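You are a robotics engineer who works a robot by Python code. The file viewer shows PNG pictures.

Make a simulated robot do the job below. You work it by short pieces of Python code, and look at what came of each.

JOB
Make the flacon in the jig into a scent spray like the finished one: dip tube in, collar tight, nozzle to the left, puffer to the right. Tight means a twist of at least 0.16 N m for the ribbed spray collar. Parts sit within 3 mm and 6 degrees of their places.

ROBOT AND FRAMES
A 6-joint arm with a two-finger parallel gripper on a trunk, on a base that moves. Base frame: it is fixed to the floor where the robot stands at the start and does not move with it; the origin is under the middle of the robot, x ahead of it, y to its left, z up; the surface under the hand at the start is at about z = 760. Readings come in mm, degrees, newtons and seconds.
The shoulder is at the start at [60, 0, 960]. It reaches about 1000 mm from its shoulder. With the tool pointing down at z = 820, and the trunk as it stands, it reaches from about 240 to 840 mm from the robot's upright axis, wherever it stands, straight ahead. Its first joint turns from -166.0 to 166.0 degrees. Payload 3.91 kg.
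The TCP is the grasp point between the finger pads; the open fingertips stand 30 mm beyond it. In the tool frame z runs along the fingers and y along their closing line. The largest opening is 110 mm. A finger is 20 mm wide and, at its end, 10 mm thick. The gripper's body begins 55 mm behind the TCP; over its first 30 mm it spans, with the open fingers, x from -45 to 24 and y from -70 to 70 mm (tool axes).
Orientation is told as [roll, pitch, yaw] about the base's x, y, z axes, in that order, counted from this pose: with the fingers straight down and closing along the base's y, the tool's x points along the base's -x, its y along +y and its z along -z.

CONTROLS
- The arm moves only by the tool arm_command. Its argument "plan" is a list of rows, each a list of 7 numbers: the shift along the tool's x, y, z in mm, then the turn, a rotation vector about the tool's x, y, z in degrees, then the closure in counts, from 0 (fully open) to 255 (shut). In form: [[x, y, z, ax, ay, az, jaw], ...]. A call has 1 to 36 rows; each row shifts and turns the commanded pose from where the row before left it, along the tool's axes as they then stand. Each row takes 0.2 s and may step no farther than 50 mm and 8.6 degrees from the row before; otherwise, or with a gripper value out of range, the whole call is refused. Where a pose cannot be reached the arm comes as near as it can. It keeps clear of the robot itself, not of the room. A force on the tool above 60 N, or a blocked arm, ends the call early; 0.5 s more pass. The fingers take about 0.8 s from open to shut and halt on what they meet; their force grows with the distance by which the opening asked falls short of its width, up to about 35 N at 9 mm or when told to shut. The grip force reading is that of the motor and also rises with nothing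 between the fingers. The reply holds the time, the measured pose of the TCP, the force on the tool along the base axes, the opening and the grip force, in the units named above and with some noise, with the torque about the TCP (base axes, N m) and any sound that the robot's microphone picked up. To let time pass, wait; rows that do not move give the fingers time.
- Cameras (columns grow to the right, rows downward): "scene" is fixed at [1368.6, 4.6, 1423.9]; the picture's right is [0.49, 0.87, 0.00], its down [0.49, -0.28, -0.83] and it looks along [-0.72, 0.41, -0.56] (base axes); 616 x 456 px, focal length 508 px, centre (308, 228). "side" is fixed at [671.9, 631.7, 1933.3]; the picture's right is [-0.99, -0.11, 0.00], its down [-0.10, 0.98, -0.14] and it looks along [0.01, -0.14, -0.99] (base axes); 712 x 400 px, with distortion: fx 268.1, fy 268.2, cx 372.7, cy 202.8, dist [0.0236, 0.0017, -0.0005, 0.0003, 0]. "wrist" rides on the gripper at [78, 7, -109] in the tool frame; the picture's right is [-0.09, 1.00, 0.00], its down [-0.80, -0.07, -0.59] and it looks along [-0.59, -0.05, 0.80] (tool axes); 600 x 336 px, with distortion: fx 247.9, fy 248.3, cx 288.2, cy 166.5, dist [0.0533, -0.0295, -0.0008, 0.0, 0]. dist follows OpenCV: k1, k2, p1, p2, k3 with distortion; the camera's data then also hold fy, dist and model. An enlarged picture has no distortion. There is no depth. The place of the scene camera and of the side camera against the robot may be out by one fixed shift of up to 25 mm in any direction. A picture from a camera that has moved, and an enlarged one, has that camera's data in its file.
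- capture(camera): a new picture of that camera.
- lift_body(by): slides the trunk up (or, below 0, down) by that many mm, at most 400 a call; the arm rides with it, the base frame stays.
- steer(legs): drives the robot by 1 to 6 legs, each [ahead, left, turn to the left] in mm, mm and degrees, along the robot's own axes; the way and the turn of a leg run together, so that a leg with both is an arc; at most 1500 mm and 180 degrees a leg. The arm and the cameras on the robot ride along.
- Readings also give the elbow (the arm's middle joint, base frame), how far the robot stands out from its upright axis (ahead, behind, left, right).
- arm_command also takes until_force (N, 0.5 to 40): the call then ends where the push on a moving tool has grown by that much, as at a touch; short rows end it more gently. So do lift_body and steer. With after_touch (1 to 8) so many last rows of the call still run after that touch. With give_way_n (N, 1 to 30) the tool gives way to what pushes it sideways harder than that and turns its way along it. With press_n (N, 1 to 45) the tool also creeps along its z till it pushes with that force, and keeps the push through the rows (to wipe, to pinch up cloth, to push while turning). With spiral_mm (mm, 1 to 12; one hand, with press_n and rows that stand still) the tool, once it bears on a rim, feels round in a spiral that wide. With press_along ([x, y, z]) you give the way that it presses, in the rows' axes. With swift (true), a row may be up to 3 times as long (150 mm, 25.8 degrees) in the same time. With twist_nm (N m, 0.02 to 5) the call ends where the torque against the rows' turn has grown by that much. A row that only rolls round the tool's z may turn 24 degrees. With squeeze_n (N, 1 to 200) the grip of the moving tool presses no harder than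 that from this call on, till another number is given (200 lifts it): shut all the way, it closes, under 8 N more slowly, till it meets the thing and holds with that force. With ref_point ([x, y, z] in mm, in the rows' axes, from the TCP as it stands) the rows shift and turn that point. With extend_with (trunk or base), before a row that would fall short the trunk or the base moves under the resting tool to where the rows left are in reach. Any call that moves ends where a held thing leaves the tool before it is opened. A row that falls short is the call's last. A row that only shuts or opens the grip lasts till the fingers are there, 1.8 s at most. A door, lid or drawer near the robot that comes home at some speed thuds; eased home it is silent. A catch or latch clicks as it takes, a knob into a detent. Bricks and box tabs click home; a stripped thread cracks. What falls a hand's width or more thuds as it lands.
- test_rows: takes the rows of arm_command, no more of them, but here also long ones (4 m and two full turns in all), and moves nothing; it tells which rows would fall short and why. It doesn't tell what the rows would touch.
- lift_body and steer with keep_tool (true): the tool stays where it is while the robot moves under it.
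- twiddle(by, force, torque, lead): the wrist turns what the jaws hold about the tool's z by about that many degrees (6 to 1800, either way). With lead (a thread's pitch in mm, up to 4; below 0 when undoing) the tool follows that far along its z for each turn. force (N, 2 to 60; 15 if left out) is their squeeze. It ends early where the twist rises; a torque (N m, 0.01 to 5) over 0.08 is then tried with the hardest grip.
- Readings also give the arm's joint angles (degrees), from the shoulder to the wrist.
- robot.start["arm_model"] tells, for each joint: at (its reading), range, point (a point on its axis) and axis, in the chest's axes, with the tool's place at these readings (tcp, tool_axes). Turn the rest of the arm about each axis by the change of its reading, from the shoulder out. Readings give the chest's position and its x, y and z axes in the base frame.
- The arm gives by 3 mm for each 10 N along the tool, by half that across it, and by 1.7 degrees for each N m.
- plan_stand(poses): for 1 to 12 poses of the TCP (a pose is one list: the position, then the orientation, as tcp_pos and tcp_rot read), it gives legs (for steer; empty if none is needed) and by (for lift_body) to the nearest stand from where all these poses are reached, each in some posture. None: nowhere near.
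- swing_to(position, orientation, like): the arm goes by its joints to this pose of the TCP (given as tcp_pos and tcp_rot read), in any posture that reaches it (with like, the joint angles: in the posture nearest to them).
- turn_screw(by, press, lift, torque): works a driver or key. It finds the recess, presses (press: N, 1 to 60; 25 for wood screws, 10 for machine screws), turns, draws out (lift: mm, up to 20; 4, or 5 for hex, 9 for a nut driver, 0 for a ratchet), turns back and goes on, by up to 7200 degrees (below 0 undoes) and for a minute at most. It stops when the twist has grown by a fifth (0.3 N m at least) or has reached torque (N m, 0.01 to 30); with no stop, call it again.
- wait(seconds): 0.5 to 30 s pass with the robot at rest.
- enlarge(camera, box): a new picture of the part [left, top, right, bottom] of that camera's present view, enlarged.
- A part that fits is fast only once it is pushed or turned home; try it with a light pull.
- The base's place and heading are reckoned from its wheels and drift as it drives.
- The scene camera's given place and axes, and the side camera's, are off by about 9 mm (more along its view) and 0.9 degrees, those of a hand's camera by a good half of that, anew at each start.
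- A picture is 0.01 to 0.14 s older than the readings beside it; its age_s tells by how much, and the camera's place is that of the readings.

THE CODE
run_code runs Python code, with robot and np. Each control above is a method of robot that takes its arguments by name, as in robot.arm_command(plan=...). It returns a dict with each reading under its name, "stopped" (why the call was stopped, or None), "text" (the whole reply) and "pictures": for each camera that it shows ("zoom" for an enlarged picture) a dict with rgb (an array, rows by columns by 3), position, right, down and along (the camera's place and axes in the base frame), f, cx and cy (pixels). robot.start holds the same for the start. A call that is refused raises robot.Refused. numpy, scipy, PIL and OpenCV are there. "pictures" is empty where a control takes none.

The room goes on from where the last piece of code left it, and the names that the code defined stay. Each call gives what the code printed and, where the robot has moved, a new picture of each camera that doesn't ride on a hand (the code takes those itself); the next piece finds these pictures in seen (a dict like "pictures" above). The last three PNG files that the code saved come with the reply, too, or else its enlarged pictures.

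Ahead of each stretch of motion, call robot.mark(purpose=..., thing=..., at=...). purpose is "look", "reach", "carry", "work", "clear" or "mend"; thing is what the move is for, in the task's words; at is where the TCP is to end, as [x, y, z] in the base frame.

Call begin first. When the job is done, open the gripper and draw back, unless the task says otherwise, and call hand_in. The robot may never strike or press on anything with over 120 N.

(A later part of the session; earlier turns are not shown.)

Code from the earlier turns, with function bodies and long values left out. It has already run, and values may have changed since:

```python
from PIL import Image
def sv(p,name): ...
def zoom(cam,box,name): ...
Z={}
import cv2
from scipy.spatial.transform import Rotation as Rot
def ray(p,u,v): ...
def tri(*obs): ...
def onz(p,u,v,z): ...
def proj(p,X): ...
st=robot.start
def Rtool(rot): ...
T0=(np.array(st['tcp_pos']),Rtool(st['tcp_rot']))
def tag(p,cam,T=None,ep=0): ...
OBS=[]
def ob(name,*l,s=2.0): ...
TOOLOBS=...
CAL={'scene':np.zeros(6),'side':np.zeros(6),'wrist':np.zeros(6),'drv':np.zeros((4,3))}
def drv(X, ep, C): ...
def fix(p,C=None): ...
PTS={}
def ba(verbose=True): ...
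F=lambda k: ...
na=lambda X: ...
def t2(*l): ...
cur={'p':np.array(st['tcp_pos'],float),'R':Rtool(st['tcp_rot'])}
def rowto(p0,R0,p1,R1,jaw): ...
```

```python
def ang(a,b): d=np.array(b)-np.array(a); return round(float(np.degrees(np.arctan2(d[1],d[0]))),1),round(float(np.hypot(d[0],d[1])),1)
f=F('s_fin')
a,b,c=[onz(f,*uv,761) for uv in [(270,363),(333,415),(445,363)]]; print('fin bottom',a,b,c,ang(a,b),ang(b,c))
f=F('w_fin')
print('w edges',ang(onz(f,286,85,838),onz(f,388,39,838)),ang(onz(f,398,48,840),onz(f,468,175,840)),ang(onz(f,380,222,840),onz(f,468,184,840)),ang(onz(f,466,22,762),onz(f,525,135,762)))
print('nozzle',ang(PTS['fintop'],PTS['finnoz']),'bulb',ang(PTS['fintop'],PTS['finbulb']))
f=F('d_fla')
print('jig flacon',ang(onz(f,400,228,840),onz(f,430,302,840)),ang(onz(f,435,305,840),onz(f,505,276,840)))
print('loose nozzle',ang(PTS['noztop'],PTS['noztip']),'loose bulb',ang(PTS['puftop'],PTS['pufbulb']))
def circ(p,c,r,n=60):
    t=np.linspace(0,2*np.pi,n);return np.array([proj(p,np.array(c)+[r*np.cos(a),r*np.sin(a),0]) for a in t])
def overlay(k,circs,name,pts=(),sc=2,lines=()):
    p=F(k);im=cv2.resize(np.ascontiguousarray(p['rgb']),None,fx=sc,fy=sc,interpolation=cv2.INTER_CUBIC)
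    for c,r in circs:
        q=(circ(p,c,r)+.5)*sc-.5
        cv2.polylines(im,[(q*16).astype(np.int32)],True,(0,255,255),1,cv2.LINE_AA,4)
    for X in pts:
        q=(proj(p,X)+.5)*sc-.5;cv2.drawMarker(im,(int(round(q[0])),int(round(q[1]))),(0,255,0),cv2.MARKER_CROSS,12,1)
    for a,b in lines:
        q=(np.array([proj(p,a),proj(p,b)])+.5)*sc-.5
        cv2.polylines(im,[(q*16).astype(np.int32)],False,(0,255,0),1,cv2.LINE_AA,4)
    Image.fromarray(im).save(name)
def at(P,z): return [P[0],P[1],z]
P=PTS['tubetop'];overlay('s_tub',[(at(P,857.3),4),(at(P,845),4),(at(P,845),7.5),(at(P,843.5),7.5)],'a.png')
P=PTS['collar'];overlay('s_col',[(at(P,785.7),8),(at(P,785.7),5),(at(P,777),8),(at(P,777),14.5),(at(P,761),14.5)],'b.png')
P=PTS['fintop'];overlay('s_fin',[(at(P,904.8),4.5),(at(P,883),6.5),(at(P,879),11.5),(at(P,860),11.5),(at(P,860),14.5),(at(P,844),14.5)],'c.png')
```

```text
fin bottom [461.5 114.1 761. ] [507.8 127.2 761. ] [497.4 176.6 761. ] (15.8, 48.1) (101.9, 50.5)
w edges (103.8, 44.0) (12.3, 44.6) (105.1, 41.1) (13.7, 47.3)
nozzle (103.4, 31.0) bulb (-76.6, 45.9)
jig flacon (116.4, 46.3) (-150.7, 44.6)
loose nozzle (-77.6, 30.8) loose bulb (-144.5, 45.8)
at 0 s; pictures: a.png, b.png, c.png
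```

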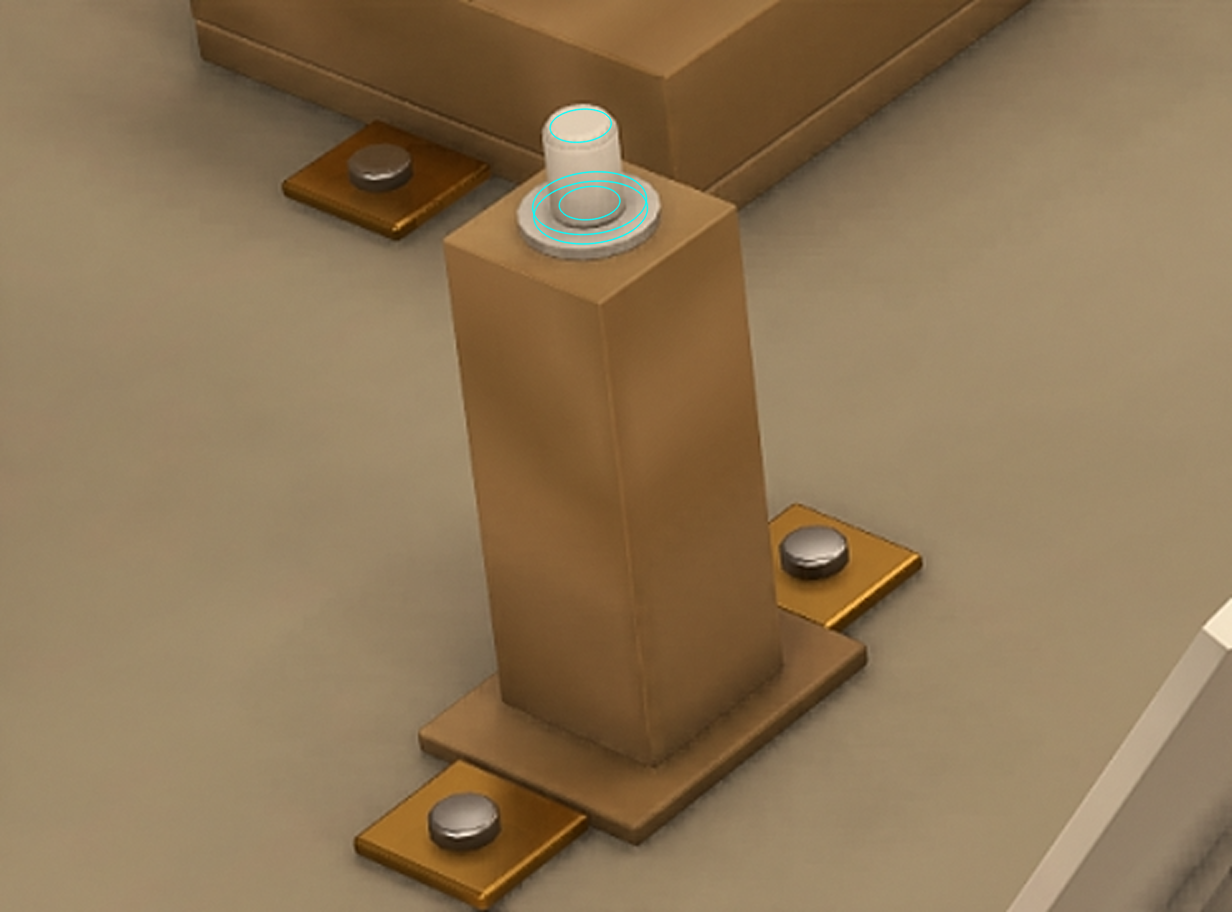

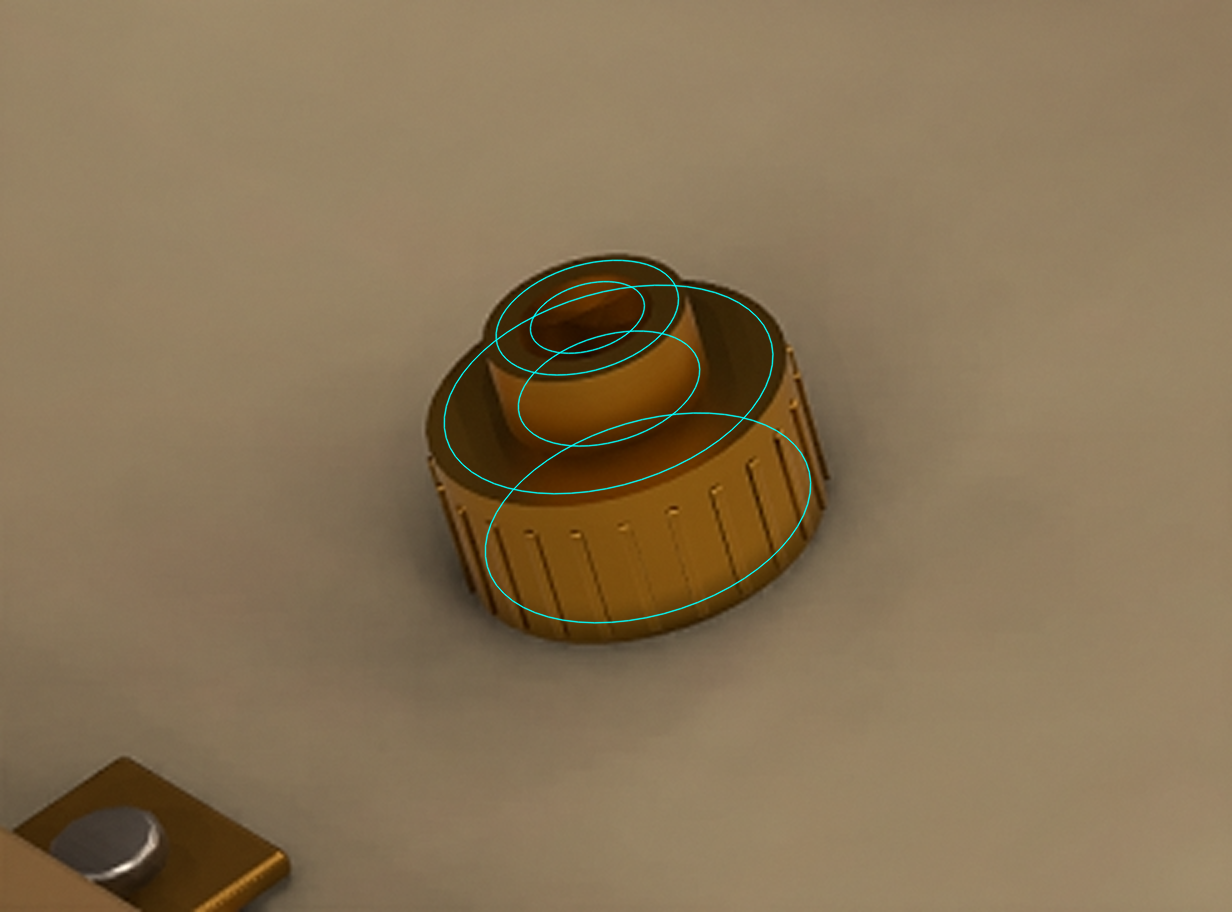

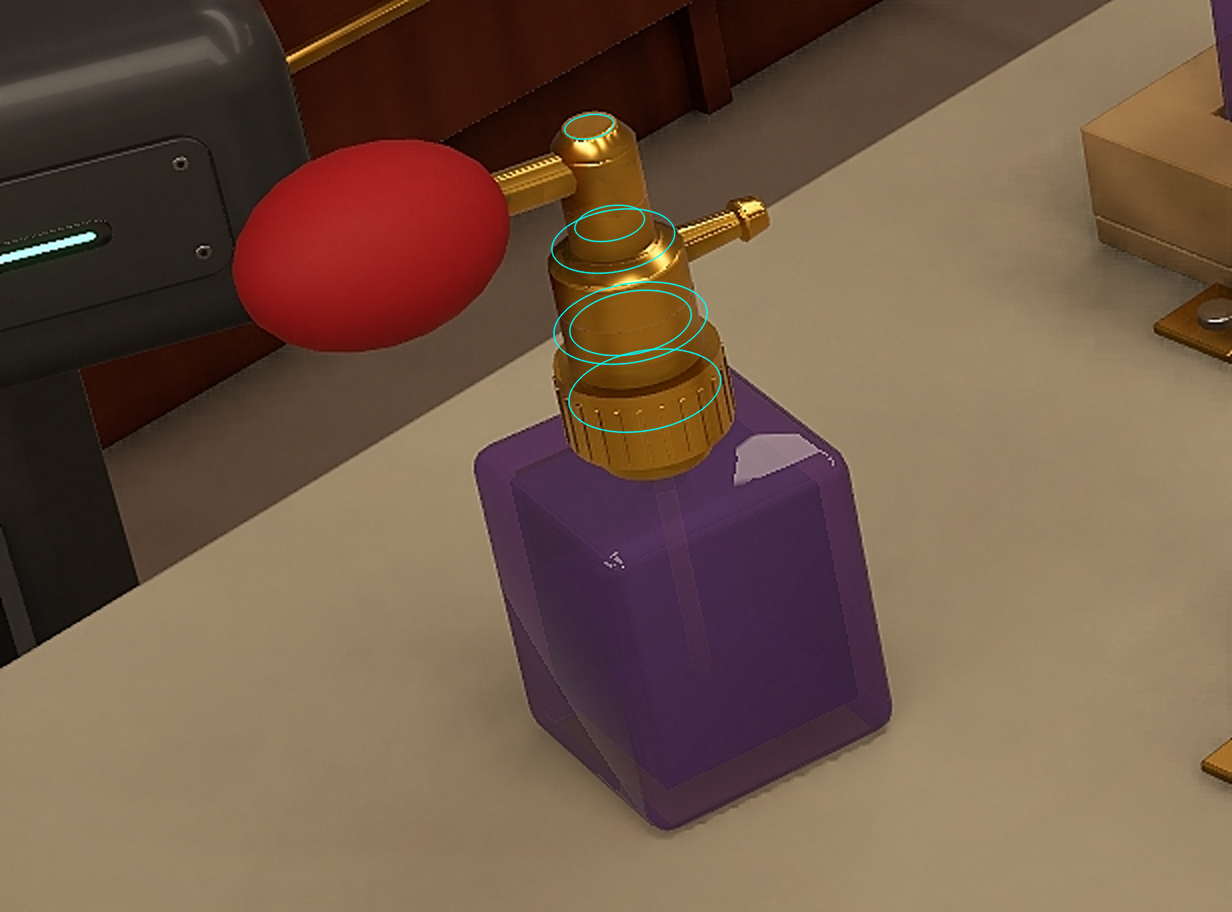

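```python
def show(r,keys=('stopped','time_s','tcp_pos','tcp_rot','wrist_force','moment','grip_width','grip_force','joint angles')):
    print({k:(np.round(r[k],2).tolist() if isinstance(r[k],(list,np.ndarray)) else r[k]) for k in keys if k in r})
robot.mark(purpose='reach',thing='dip tube',at=[532,274,876])
r=robot.steer(legs=[[57,200,27.0]],keep_tool=True)
print(r['text'])
```

```text
time_s: 4.8
tcp_pos: [492.4, 323.5, 1064.6]
tcp_rot: [0.2, -0.1, 0.6]
wrist_force: [0.3, -0.1, -0.5]
moment: [0.04, -0.02, 0.0]
grip_width: 110.0
grip_force: 0.1
joint angles: [7.3, 18.5, 0.0, 81.7, 0.1, 79.6, 19.9]
elbow: [141.6, 263.1, 1384.0]
trunk travel left (down, up): [-375.0, 165.0]
robot x, y, heading: [8.2, 204.8, 27.9]
stands out: [531.0, 280.0, 280.0, 280.0]
chest position: [7.5, 205.1, 959.0]
chest axes: [[0.8856, 0.4644, -0.0006], [-0.4644, 0.8856, 0.0001], [0.0006, 0.0002, 1.0]]
at 5 s; pictures: scene, side
```

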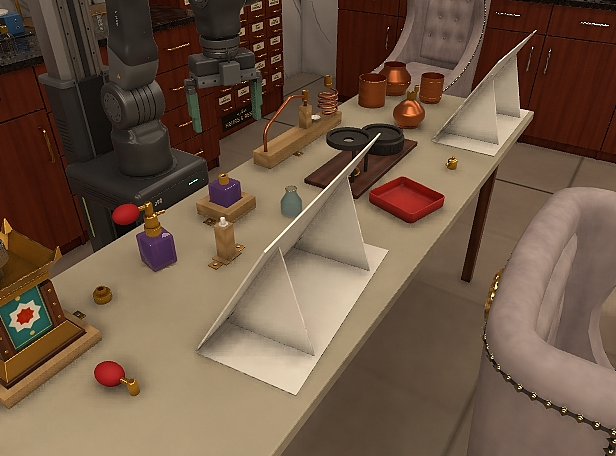

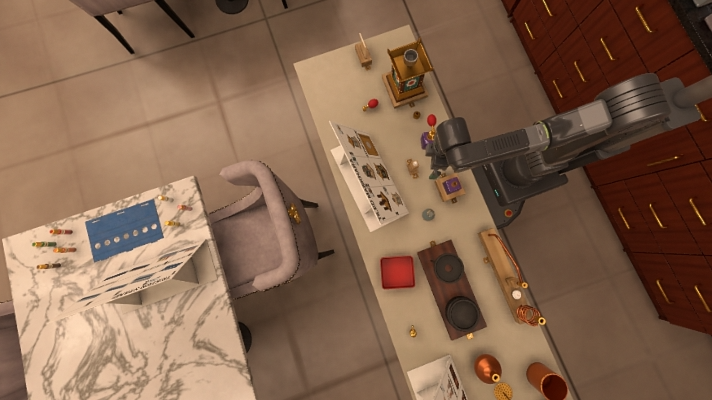

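```python
EP=1
def Tof(r): return (np.array(r['tcp_pos'],float),Rtool(r['tcp_rot']))
def zm(key,cam,box,name=None):
    r=robot.enlarge(camera=cam,box=[int(round(b)) for b in box]); p=r['pictures']['zoom']
    T=Tof(r) if 'tcp_pos' in r else Tof(last)
    Z[key]=tag(p,cam,T,EP)
    if name: sv(p,name)
    return r
last=r
rr=zm('w1_tub','wrist',[210,40,320,105],'a.png'); print(rr.keys(), rr['text'])
for n in ('tubetop','scrL'): print(n,proj(F('w1_tub'),PTS[n]))
zm('s1_car','scene',[60,130,260,280],'b.png')
zm('d1_car','side',[430,110,590,240],'c.png')
```

```text
dict_keys(['stopped', 'text', '5.21 times; it has an f, cx and cy of its own', 'pictures']) 5.21 times; it has an f, cx and cy of its own
tubetop [259.64058381 281.54657763]
scrL [391.48682135 103.19327215]
at 5 s; pictures: a.png, b.png, c.png
```

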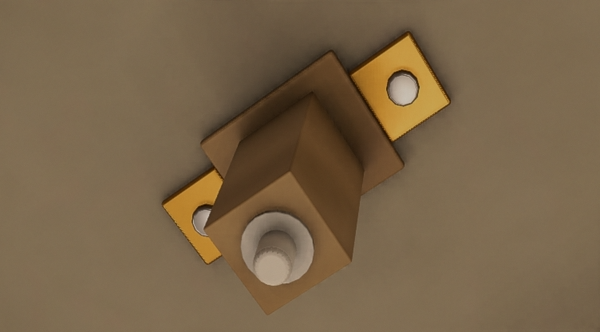

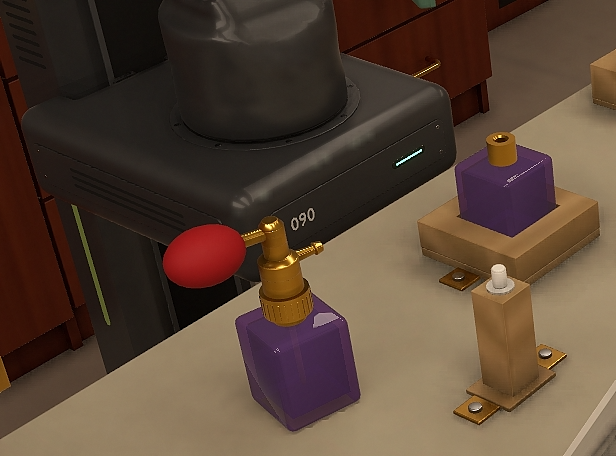

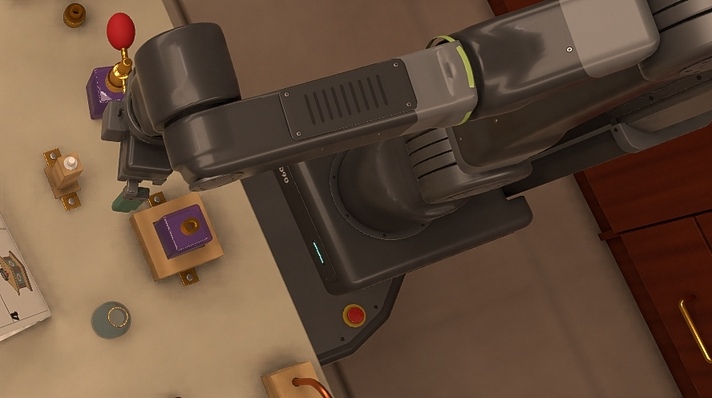

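```python
r=robot.steer(legs=[[42,66,0]],keep_tool=True); last=r; print(r['text'])
EP=2
zm('w2_tub','wrist',[210,40,320,105],'a.png')
zm('w2_fin','wrist',[50,10,210,110],'b.png')
zm('s2_hand','scene',[170,50,290,140],'c.png')
zm('w2_top','wrist',[200,0,500,170])
```

```text
time_s: 7.0
tcp_pos: [489.8, 321.5, 1066.1]
tcp_rot: [0.2, -0.2, 0.6]
wrist_force: [-0.2, -0.5, 0.1]
moment: [0.03, -0.02, 0.01]
grip_width: 110.0
grip_force: 0.1
joint angles: [17.2, 16.4, 0.0, 84.2, 0.1, 79.2, 9.9]
elbow: [139.1, 324.6, 1384.5]
trunk travel left (down, up): [-375.0, 165.0]
robot x, y, heading: [15.8, 282.1, 27.9]
stands out: [504.0, 280.0, 280.0, 280.0]
chest position: [14.1, 281.3, 960.2]
chest axes: [[0.8856, 0.4645, -0.0004], [-0.4645, 0.8856, 0.0005], [0.0006, -0.0003, 1.0]]
at 7 s; pictures: scene, side, a.png, b.png, c.png
```

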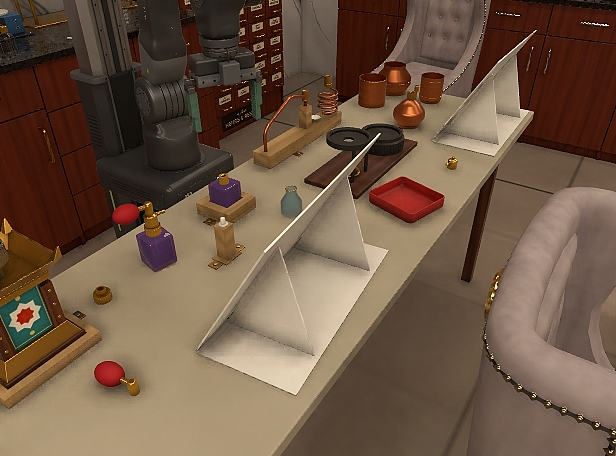

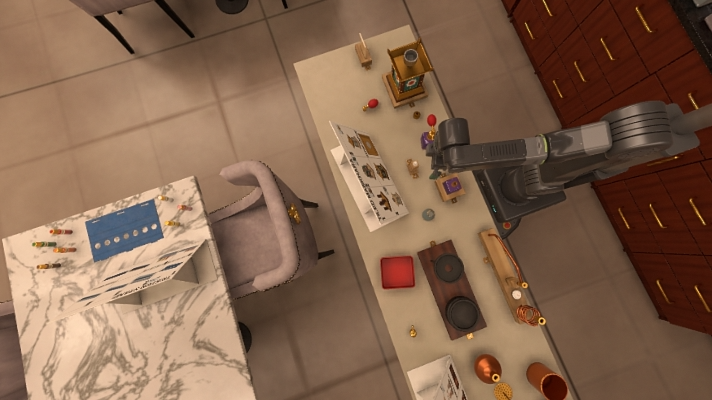

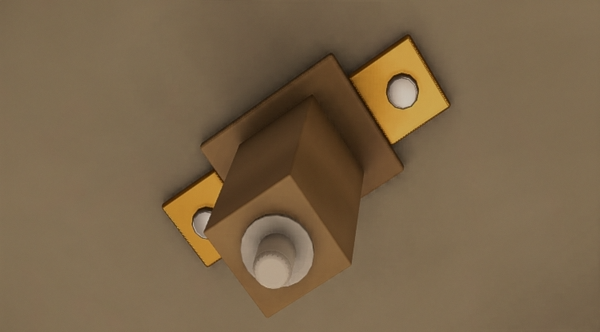

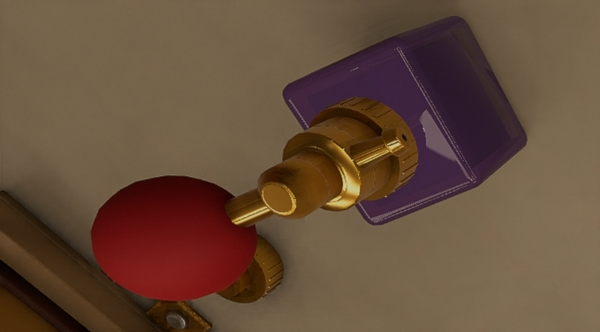

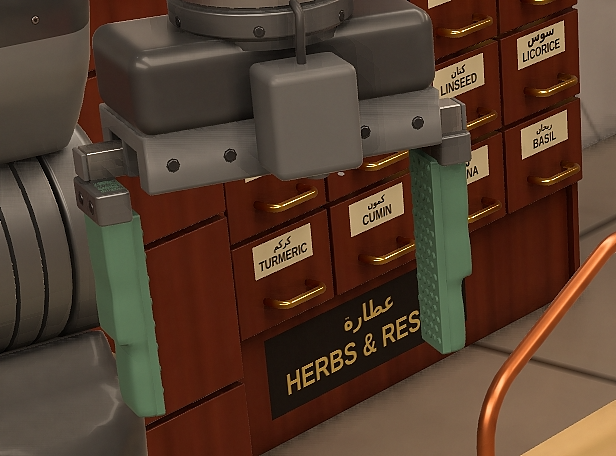

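```python
ob('tubetop',('w2_tub',272,271));ob('scrL',('w2_tub',402,92))
ob('fintop',('w2_fin',278,198));ob('finbulb',('w2_fin',174,238),s=3);ob('finnoz',('w2_fin',404,137),s=3);ob('mscr',('w2_fin',176,321))
TOOLOBS+=[((-10,-55,30),'s2_hand',164,412,3),((-10,55,30),'s2_hand',442,354,3),((10,55,30),'s2_hand',421,338,3)]
OBS[:]=[o for o in OBS if not (o[0] in('cardB','jigc1') )]
for i in range(4):
    c=robot.capture(camera='wrist'); print(list(c.keys()) if i==0 else '',c['pictures']['wrist']['position'],c['pictures']['wrist']['right'])
for k in ('w2_tub','w2_fin','w2_top','w_tub','w_fin'): print(k,Z[k]['position'],Z[k]['right'],Z[k]['along'])
sv(Z['w2_top'],'a.png')
ba()
```

```text
['stopped', 'text', 'taken', 'pictures'] [ 413.5  328.8 1174. ] [0.0785 0.9969 0.0029]
 [ 413.5  328.8 1174. ] [0.0785 0.9969 0.0029]
 [ 413.5  328.8 1174. ] [0.0785 0.9969 0.0029]
 [ 413.5  328.8 1174. ] [0.0785 0.9969 0.0029]
w2_tub [ 413.5  328.8 1174. ] [0.0785 0.9969 0.0029] [ 0.5949 -0.0445 -0.8025]
w2_fin [ 413.5  328.8 1174. ] [0.0785 0.9969 0.0029] [ 0.5949 -0.0445 -0.8025]
w2_top [ 413.5  328.8 1174. ] [0.0785 0.9969 0.0029] [ 0.5949 -0.0445 -0.8025]
w_tub [ 416.7  327.7 1172.8] [ 8.710e-02  9.962e-01 -8.000e-04] [ 0.5923 -0.0524 -0.804 ]
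w_fin [ 416.7  327.7 1172.8] [ 8.710e-02  9.962e-01 -8.000e-04] [ 0.5923 -0.0524 -0.804 ]
scene [-12.64, -2.83, -5.36, -0.08, -0.12, -0.03]
side [-1.04, -11.9, 8.15, -0.21, -0.08, 0.63]
wrist [-2.45, -1.47, 1.31, 0.6, -0.23, 0.52]
drv [[-0.0, -0.0, 0.0], [-0.0, -0.0, 0.0], [-1.57, 2.34, -0.66], [-0.0, -0.0, 0.0]]
cost 12.3 n 162
cardF [528.5 479.1 762.7]
cardL [ 656.1  556.3 1026.7]
cardR [ 876.4  210.9 1025.4]
collar [537.7  20.4 786. ]
finbulb [488.5 101.1 898.4]
finnoz [470.6 175.9 871.8]
fintop [477.9 145.9 905.2]
jigc2 [339.2 277.5 790. ]
jigc3 [385.7 410.5 792.3]
jscrR [391.1 288.6 766. ]
mscr [563.8 -30.7 766. ]
neck [362.7 343.4 856. ]
noztip [471.7 936.5 779.9]
noztop [465.1 966.5 794.4]
pufbulb [744.6  -8.1 779.4]
puftop [781.8  18.6 786.6]
scrL [515.1 307.  766. ]
scrR [548.3 241.5 766.1]
tubetop [532.  274.2 857.9]
vase [445.4 475.2 825.8]
[('scrL', 'd_fla', [-0.2, 1.0]), ('jigc3', 'd_fla', [0.9, -1.2]), ((-10, 55, 30), 'w_fR', [-0.4, 1.6]), ((10, 63, 30), 'd_fla', [-0.1, -1.4]), ((10, 55, 30), 's2_hand', [-0.9, -1.1])]
at 7 s; pictures: a.png
```

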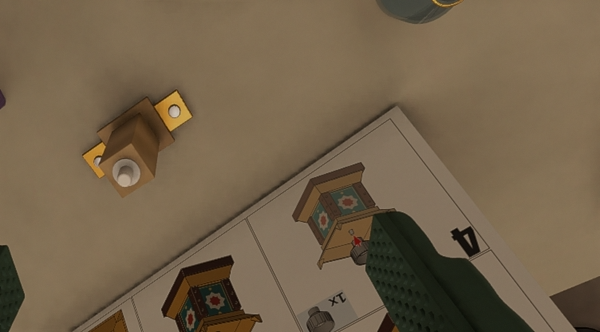

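```python
from scipy.spatial.transform import Slerp
from scipy.interpolate import splprep,splev
# nominal camera in the tool frame (start pose is square)
_c=Z['w_tub']; RC=Rtool([0,0,0]).T@np.array([_c['right'],_c['down'],_c['along']]).T; PC=np.array([78.,7,-109])
def toolfromcam(p):
    Rc=np.array([p['right'],p['down'],p['along']]).T; R=Rc@np.linalg.inv(RC); u,s,vt=np.linalg.svd(R);R=u@vt
    return (np.array(p['position'])-R@PC,R)
for k,p in Z.items():
    if p['cam']=='wrist': p['T']=toolfromcam(p)
ba(False)
def rk(X):
    A,t=drv(None,EP,CAL); return A.T@(np.array(X,float)-t)
def tr(X):
    A,t=drv(None,EP,CAL); return A@np.array(X,float)+t
def rky(y): return y-CAL['drv'][EP][2]
def eul(R): return Rot.from_matrix(R@np.diag([-1.,1,-1])).as_euler('xyz',degrees=True)
def jaw(w): return float(np.clip(round(255*(1-w/110)),0,255))
cur={'p':np.array([490.8,322.2,1065.6]),'R':Rtool([0.1,-0.1,0.6]),'j':0.0}
LOG=[]
def path(wps,yaw=None,j=None,step=40,rstep=7.0,blend=25,jspan=(0,.7),yspan=(0,1),minrows=2,R1=None):
    """rows through waypoints (reckoned frame), corners rounded, eased at both ends"""
    P=[cur['p']]+[np.array(w,float) for w in wps]; pts=[P[0]]
    for i in range(1,len(P)-1):
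        a,b,c=P[i-1:i+2]; bl=blend[i-1] if isinstance(blend,(list,tuple)) else blend
        d1=min(bl,np.linalg.norm(b-a)*.5);d2=min(bl,np.linalg.norm(c-b)*.5)
        s=b+(a-b)/np.linalg.norm(a-b)*d1;e=b+(c-b)/np.linalg.norm(c-b)*d2
        pts+=[(1-t)**2*s+2*t*(1-t)*b+t*t*e for t in np.linspace(0,1,12)]
    pts.append(P[-1]);pts=np.array(pts);L=np.r_[0,np.cumsum(np.linalg.norm(np.diff(pts,axis=0),axis=1))]
    e0=eul(cur['R']); e1=e0.copy() if yaw is None else np.array([0,0,yaw],float)
    if R1 is not None: e1=np.array(R1,float)
    if 'yaw' in cur: e0[2]=cur['yaw']+((e0[2]-cur['yaw']+180)%360-180)
    if yaw is None and R1 is None: e1=e0.copy()
    for n in range(minrows,200):
        u=np.linspace(0,1,n+1); ra=min(.5,2.5/n)
        v=np.clip(np.minimum((u[:-1]+.5/n)/ra,(1-u[:-1]-.5/n)/ra),0,1); s=np.r_[0,np.cumsum(v)];s/=s[-1]
        w=np.clip((s-yspan[0])/(yspan[1]-yspan[0]),0,1)
        if np.diff(s).max()*L[-1]<=step and np.diff(w).max()*np.abs(e1-e0).max()<=rstep: break
    rows=[];p0,R0=cur['p'],cur['R'];j1=cur['j'] if j is None else j
    for si,wi,ui in zip(s[1:],w[1:],u[1:]):
        p=np.array([np.interp(si*L[-1],L,pts[:,k]) for k in range(3)]);R=Rtool(e0+(e1-e0)*wi)
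        jj=cur['j']+(j1-cur['j'])*np.clip((ui-jspan[0])/max(jspan[1]-jspan[0],1e-6),0,1)
        rows.append(rowto(p0,R0,p,R,int(round(jj))));p0,R0=p,R
    return rows,{'p':p0,'R':R0,'j':j1,'yaw':e1[2]}
def run(rows,end,**kw):
    global last
    r=robot.arm_command(plan=[[float(x) for x in q[:6]]+[int(q[6])] for q in rows],**kw); last=r
    cur.update(end)
    if r['stopped'] or kw.get('press_n'):
        cur['p']=np.array(r['tcp_pos'],float)
    c=robot.capture(camera='wrist')['pictures']['wrist']; Tc=toolfromcam(c)
    LOG.append((cur['p'].copy(),eul(cur['R']),np.array(r['tcp_pos']),np.array(r['tcp_rot']),Tc[0],eul(Tc[1])))
    show(r); print(' cmd',cur['p'].round(1),eul(cur['R']).round(2),' cam-derived',Tc[0].round(1),eul(Tc[1]).round(2))
    extra=[l for l in r['text'].split('\n') if not any(l.startswith(k) for k in ('time_s','tcp_','wrist_force','moment','grip_','joint a','elbow','trunk','robot x','stands','chest'))]
    if extra: print(' |',extra)
    return r
def go(wps,**kw):
    ex={k:kw.pop(k) for k in list(kw) if k in('until_force','squeeze_n','press_n','give_way_n')}
    rows,end=path(wps,**kw); assert len(rows)<=36,len(rows)
    return run(rows,end,**ex)
def zm(key,cam,box,name=None):
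    p=robot.enlarge(camera=cam,box=[int(round(b)) for b in box])['pictures']['zoom']
    T=toolfromcam(p) if cam=='wrist' else toolfromcam(robot.capture(camera='wrist')['pictures']['wrist'])
    Z[key]=tag(p,cam,T,EP)
    if name: sv(p,name)
SIZE={'scene':(616,456),'side':(712,400),'wrist':(600,336)}
def zat(key,cam,X,mag,name=None):
    p=robot.capture(camera=cam)['pictures'][cam]; q=fix(tag(p,cam,toolfromcam(p) if cam=='wrist' else None,EP))
    u,v=proj(q,X);W,H=SIZE[cam];w,h=W/mag/2,H/mag/2
    u=np.clip(u,w,W-w);v=np.clip(v,h,H-h)
    zm(key,cam,[u-w,v-h,u+w,v+h],name)
print(CAL,PTS['tubetop'])
X=rk(PTS['tubetop']);print(X)
robot.mark(purpose='reach',thing='dip tube',at=[float(X[0]),float(X[1]),876.])
go([[X[0],X[1],960],[X[0],X[1],908]],yaw=rky(0),j=jaw(30),blend=50)
zat('w3','wrist',PTS['tubetop']+[0,0,5],3,'a.png')
zat('s3','scene',PTS['tubetop']+[0,0,20],6,'b.png')
zm('s3h','scene',[150,90,310,210],'c.png')
```

```text
{'scene': array([-15.23408191,  -2.69732648,  -6.01530497,  -0.03564448,
        -0.15811862,  -0.06793987]), 'side': array([ -1.75049768, -12.82448326,   6.2538962 ,  -0.17073518,
        -0.09571455,   0.59474848]), 'wrist': array([-2.60349793, -0.53378904,  2.23080227,  0.67117253, -0.20065116,
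        0.54635439]), 'drv': array([[ 3.13832794e-14, -9.96348670e-15,  2.61569920e-16],
       [-3.16488570e-14,  2.42654010e-14,  5.50596371e-16],
       [-1.55716922e+00,  2.33852324e+00, -6.59411015e-01],
       [ 3.23953309e-14,  4.72786712e-14,  6.13653542e-16]])} [531.60835282 274.79872708 857.95560144]
[529.99456611 278.57816939 857.95560144]
{'stopped': None, 'time_s': 9.6, 'tcp_pos': [528.2, 279.7, 909.2], 'tcp_rot': [0.0, -0.2, 0.5], 'wrist_force': [0.2, -0.4, -0.5], 'moment': [0.0, 0.02, -0.01], 'grip_width': 29.9, 'grip_force': 0.1, 'joint angles': [23.3, 31.6, 0.0, 91.4, 0.0, 56.7, 3.9]}
 cmd [530.  278.6 908. ] [0.   0.   0.66]  cam-derived [529.1 279.1 906.6] [ 0.04 -0.21  0.41]
 | ["joints allow a turn about the tool's z of: [160.0, -170.0]"]
at 10 s; pictures: scene, side, a.png, b.png, c.png
```

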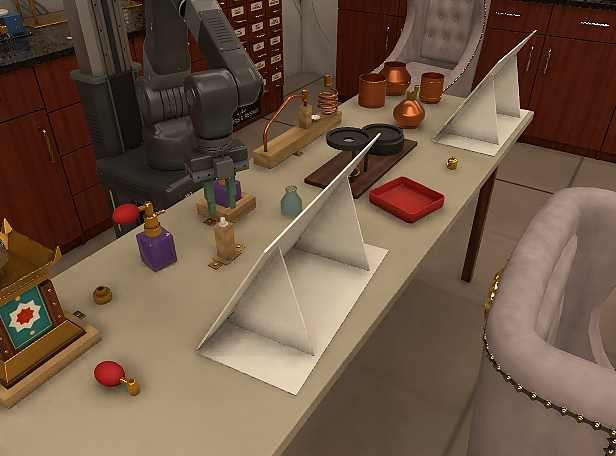

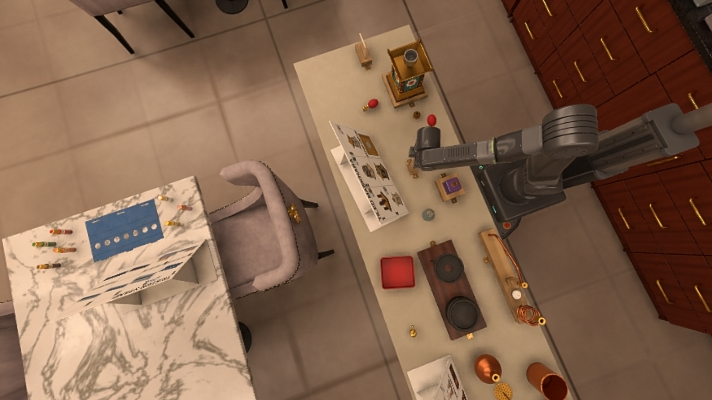

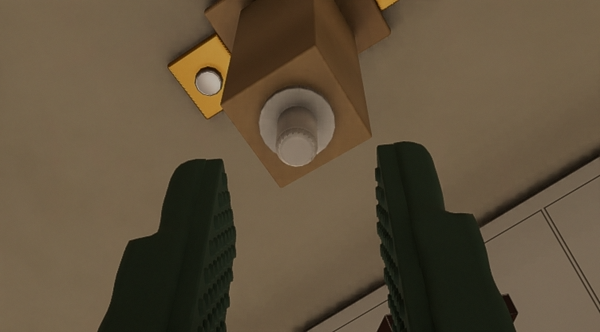

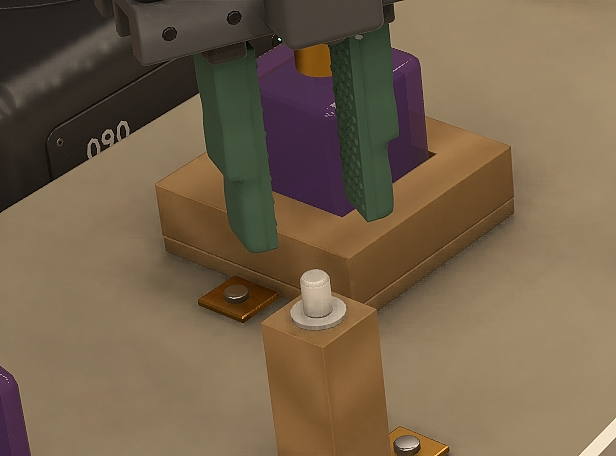

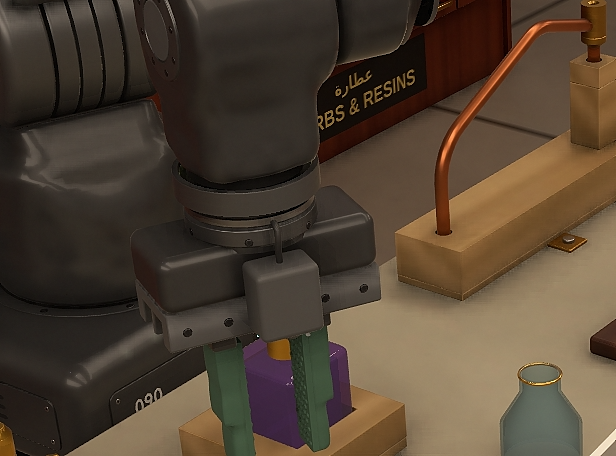

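```python
ob('tubetop',('w3',296,149),('s3',314,276));ob('scrR',('w3',208,81));ob('scrL',('s3',406,441));ob('jscrR',('s3',236,291))
ob('hc1',('w3',282,187),('s_tub',301,151),('s3',325,346),('w_tub',263,318),('w2_tub',267,318),s=2)
ob('hc2',('w3',371,137),('s_tub',369,102),('s3',377,308),('w_tub',349,264),('w2_tub',352,264),s=2)
TOOLOBS+=[((10,-15,30),'w3',223,159,3),((10,15,30),'w3',377,145,3),((-10,-15,30),'s3',278,247,2),((-10,15,30),'s3',368,221,2),((10,15,30),'s3',344,202,3)]
ba()
def intool(X,T): return (T[1].T@(rk(X)-T[0])).round(2)
T=Z['w3']['T'];print('tube in tool',intool(PTS['tubetop'],T))
def tw(x,k): T=Z[k]['T'];return tr(T[0]+T[1]@np.array(x,float))
zat('w3b','wrist',tw([0,0,35],'w3'),5)
ls=[(tw([a,s*15,30],'w3'),tw([b,s*15,c],'w3')) for s in(-1,1) for a,b,c in[(10,-10,30),(10,10,0),(-10,-10,0)]]+[(tw([0,0,0],'w3'),tw([0,0,52],'w3'))]
P=PTS['tubetop'];cs=[(P,4),(P-[0,0,14],5),(P-[0,0,14],9.3)]
overlay('w3b',cs,'a.png',lines=ls);overlay('s3',cs,'b.png',lines=ls)
```

```text
scene [-6.51, -3.07, -0.88, -0.26, -0.19, 0.04]
side [3.91, -9.39, 11.73, -0.26, 0.17, 0.55]
wrist [-3.37, 0.19, 1.6, 0.84, 0.23, 0.69]
drv [[0.0, -0.0, 0.0], [0.0, -0.0, 0.0], [-1.51, 2.07, -0.63], [0.0, -0.0, -0.0]]
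cost 21.4 n 202
cardF [527.1 479.6 758.6]
cardL [ 657.   557.8 1025.7]
cardR [ 877.9  210.9 1024.6]
collar [535.6  17.3 782.3]
finbulb [487.   99.5 896.2]
finnoz [469.  174.8 869.2]
fintop [476.5 144.7 903. ]
hc1 [548.9 268.  839.4]
hc2 [536.5 292.5 839.4]
jigc2 [336.  276.7 786.1]
jigc3 [383.2 410.9 788.4]
jscrR [388.3 287.9 761.9]
mscr [561.7 -34.3 762. ]
neck [360.1 343.3 853. ]
noztip [470.4 940.6 775.1]
noztop [463.8 970.9 789.7]
pufbulb [744.  -11.2 775.2]
puftop [781.6  15.8 782.3]
scrL [513.2 306.6 762. ]
scrR [546.4 240.6 762. ]
tubetop [530.7 273.8 855.2]
vase [443.7 476.1 822.4]
[('scrL', 'd_fla', [-0.2, 1.2]), ('scrR', 'd_fla', [0.7, 1.0]), ('collar', 'd_fin', [0.5, -1.0]), ('cardR', 'd_card', [-1.0, 1.3]), ('jigc3', 'd_fla', [0.9, -1.1]), ((-10, 55, 30), 'w_fR', [-0.5, 1.8]), ((-10, -55, 30), 's_hand', [1.2, 0.2]), ((-10, 63, 30), 'd_fla', [-1.1, -1.0]), ((10, 63, 30), 'd_fla', [-0.4, -2.1]), ((-10, 55, 30), 's2_hand', [-0.9, -1.2]), ((10, 55, 30), 's2_hand', [-1.1, -1.7]), ((-10, -15, 30), 's3', [1.3, 0.5]), ((-10, 15, 30), 's3', [-0.5, 1.1]), ((10, 15, 30), 's3', [-0.0, -1.7])]
tube in tool [ 0.17 -1.64 51.33]
at 10 s; pictures: a.png, b.png
```

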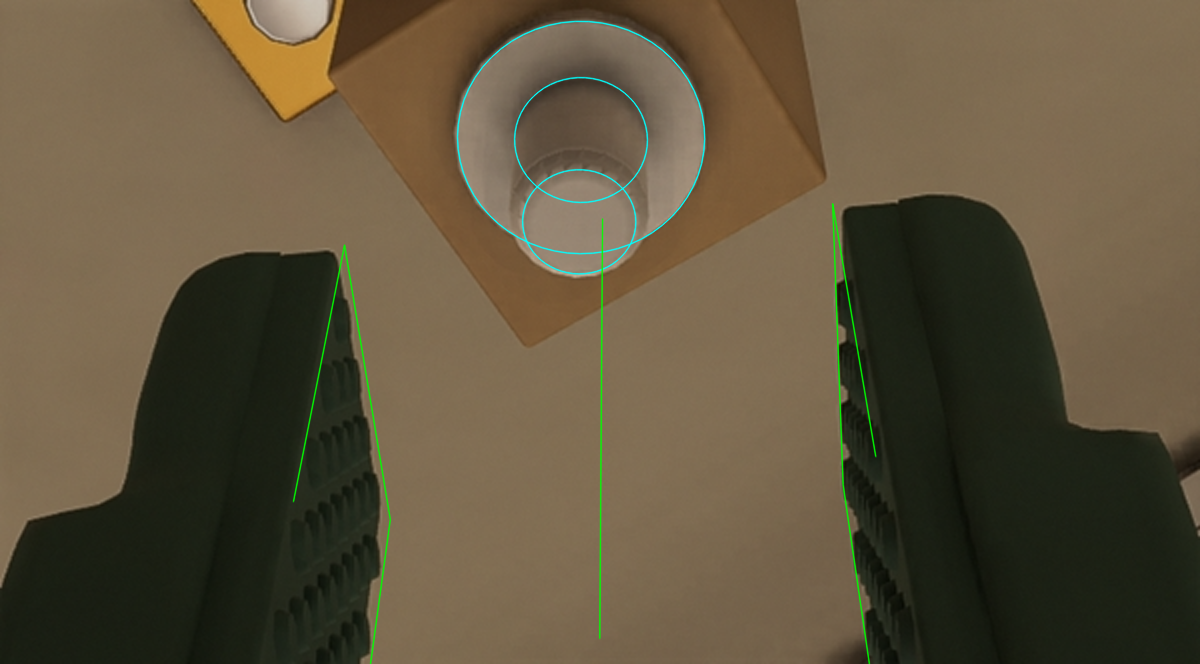

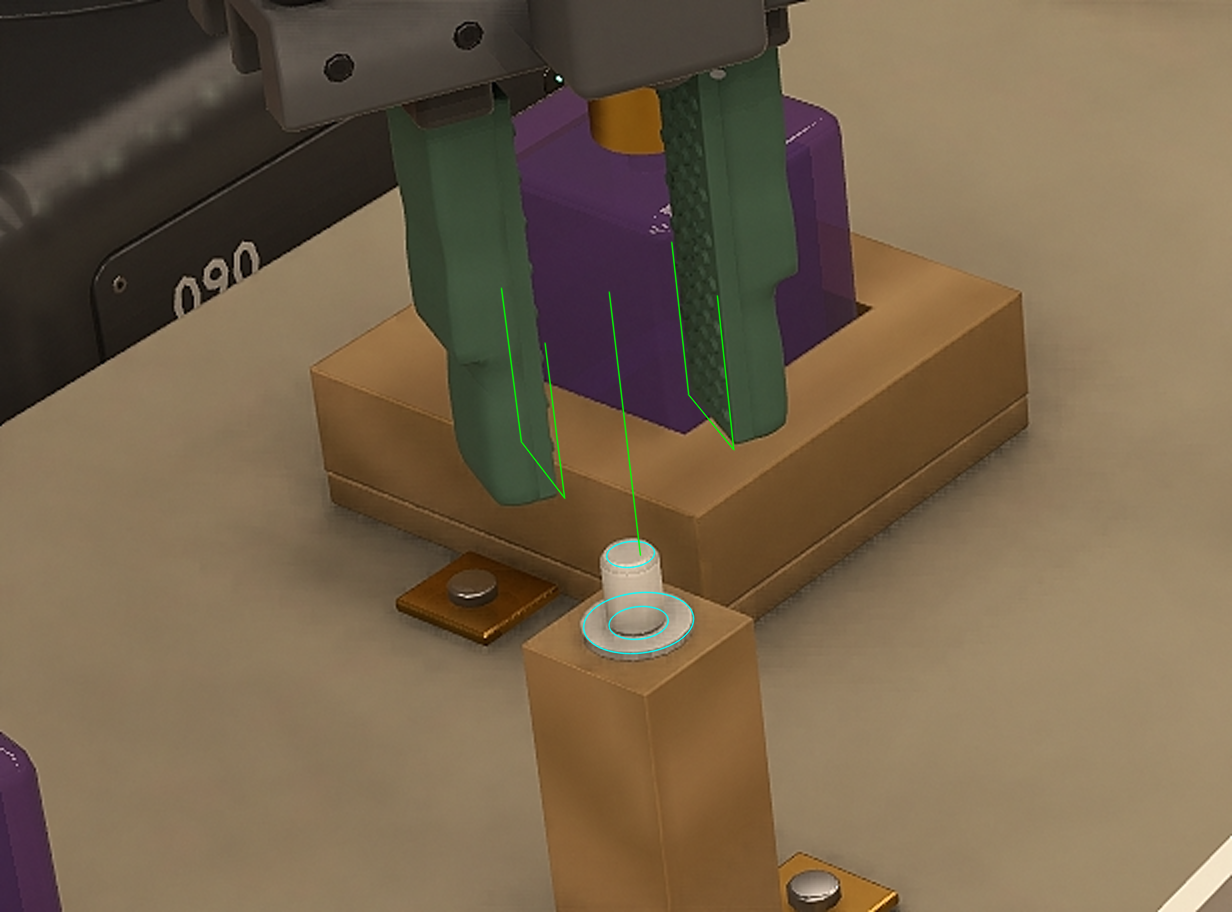

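```python
TOOLOBS[:]=[((np.sign(x[0])*8.8,x[1]+np.sign(x[1])*(0.7 if abs(x[1])<60 else 0),30),k,u,v,s) for x,k,u,v,s in TOOLOBS]
ba(False); print({k:np.round(v,2).tolist() for k,v in CAL.items()})
d=intool(PTS['tubetop'],T);print(d,PTS['tubetop'],PTS['scrL'])
tgt=cur['p']+cur['R']@np.array([d[0],d[1],d[2]+14-2.3-30]);print(tgt)
rows,end=path([[tgt[0],tgt[1],tgt[2]+18],tgt],step=12,blend=8)
rows+=[[0,0,0,0,0,0,255]];end['j']=255
r=run(rows,end,squeeze_n=20)
zat('w4','wrist',PTS['tubetop']-[0,0,8],5,'a.png')
zat('s4','scene',PTS['tubetop'],6,'b.png')
```

```text
{'scene': [-5.34, -5.58, 0.19, -0.22, -0.19, -0.07], 'side': [4.27, -9.81, 14.79, -0.21, 0.13, 0.47], 'wrist': [-3.27, 0.16, 0.19, 0.79, 0.2, 0.74], 'drv': [[-0.0, 0.0, 0.0], [-0.0, -0.0, 0.0], [-1.43, 1.86, -0.61], [0.0, 0.0, 0.0]]}
[-0.25 -1.67 50.93] [531.07313172 273.7303853  855.64865582] [513.5929012  306.74417839 762.26086112]
[530.26376898 276.91115715 875.37      ]
{'stopped': None, 'time_s': 13.0, 'tcp_pos': [528.9, 276.9, 876.9], 'tcp_rot': [0.1, 0.2, 0.5], 'wrist_force': [0.1, 0.8, 1.8], 'moment': [0.02, 0.02, 0.01], 'grip_width': 8.6, 'grip_force': 19.4, 'joint angles': [23.7, 35.0, 0.0, 92.6, 0.2, 52.6, 3.4]}
 cmd [530.3 276.9 875.4] [0.   0.   0.66]  cam-derived [530.  277.4 874.2] [0.24 0.2  0.43]
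 | ["joints allow a turn about the tool's z of: [170.0, -170.0]"]
at 13 s; pictures: scene, side, a.png, b.png
```

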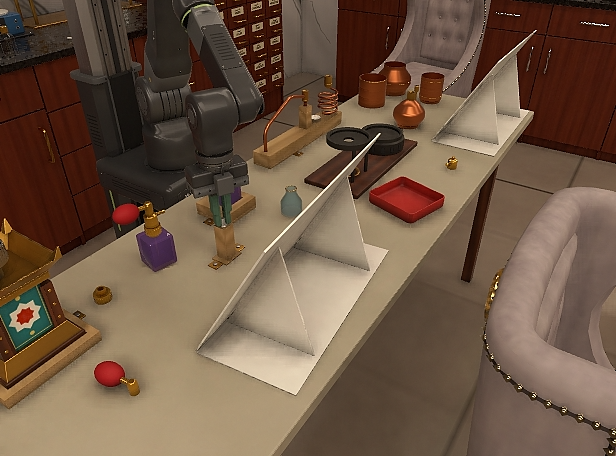

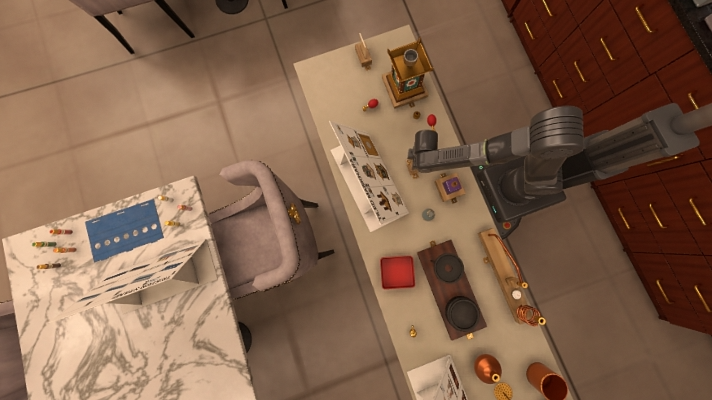

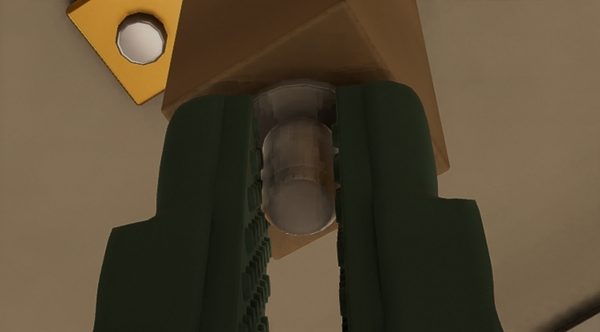

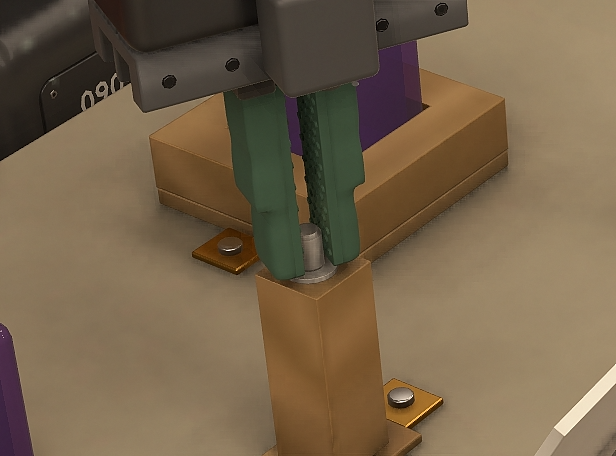

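```python
Nk=rk(PTS['neck']);print(Nk)
robot.mark(purpose='carry',thing='dip tube',at=[float(Nk[0]),float(Nk[1]),890.])
p=cur['p']
rows,end=path([[p[0],p[1],p[2]+115],[Nk[0],Nk[1],p[2]+110]],step=26,blend=28)
r=run(rows,end)
zat('w5','wrist',PTS['neck']+[0,0,45],2.2,'a.png')
zat('s5','scene',PTS['neck']+[0,0,50],6,'b.png')
zat('w5b','wrist',PTS['neck']+[0,0,10],6,'c.png')
```

```text
[358.06001929 345.63081752 853.37209913]
{'stopped': None, 'time_s': 16.5, 'tcp_pos': [356.8, 346.7, 986.4], 'tcp_rot': [0.0, 0.0, 0.4], 'wrist_force': [-1.3, -0.1, 0.3], 'moment': [-0.02, 0.03, -0.01], 'grip_width': 8.6, 'grip_force': 19.5, 'joint angles': [7.6, 4.4, 0.0, 111.4, 0.0, 64.1, 19.6]}
 cmd [358.1 345.6 985.4] [0.   0.   0.66]  cam-derived [356.8 346.5 984.4] [0.14 0.05 0.51]
 | ["joints allow a turn about the tool's z of: [150.0, -190.0]"]
at 17 s; pictures: scene, side, a.png, b.png, c.png
```

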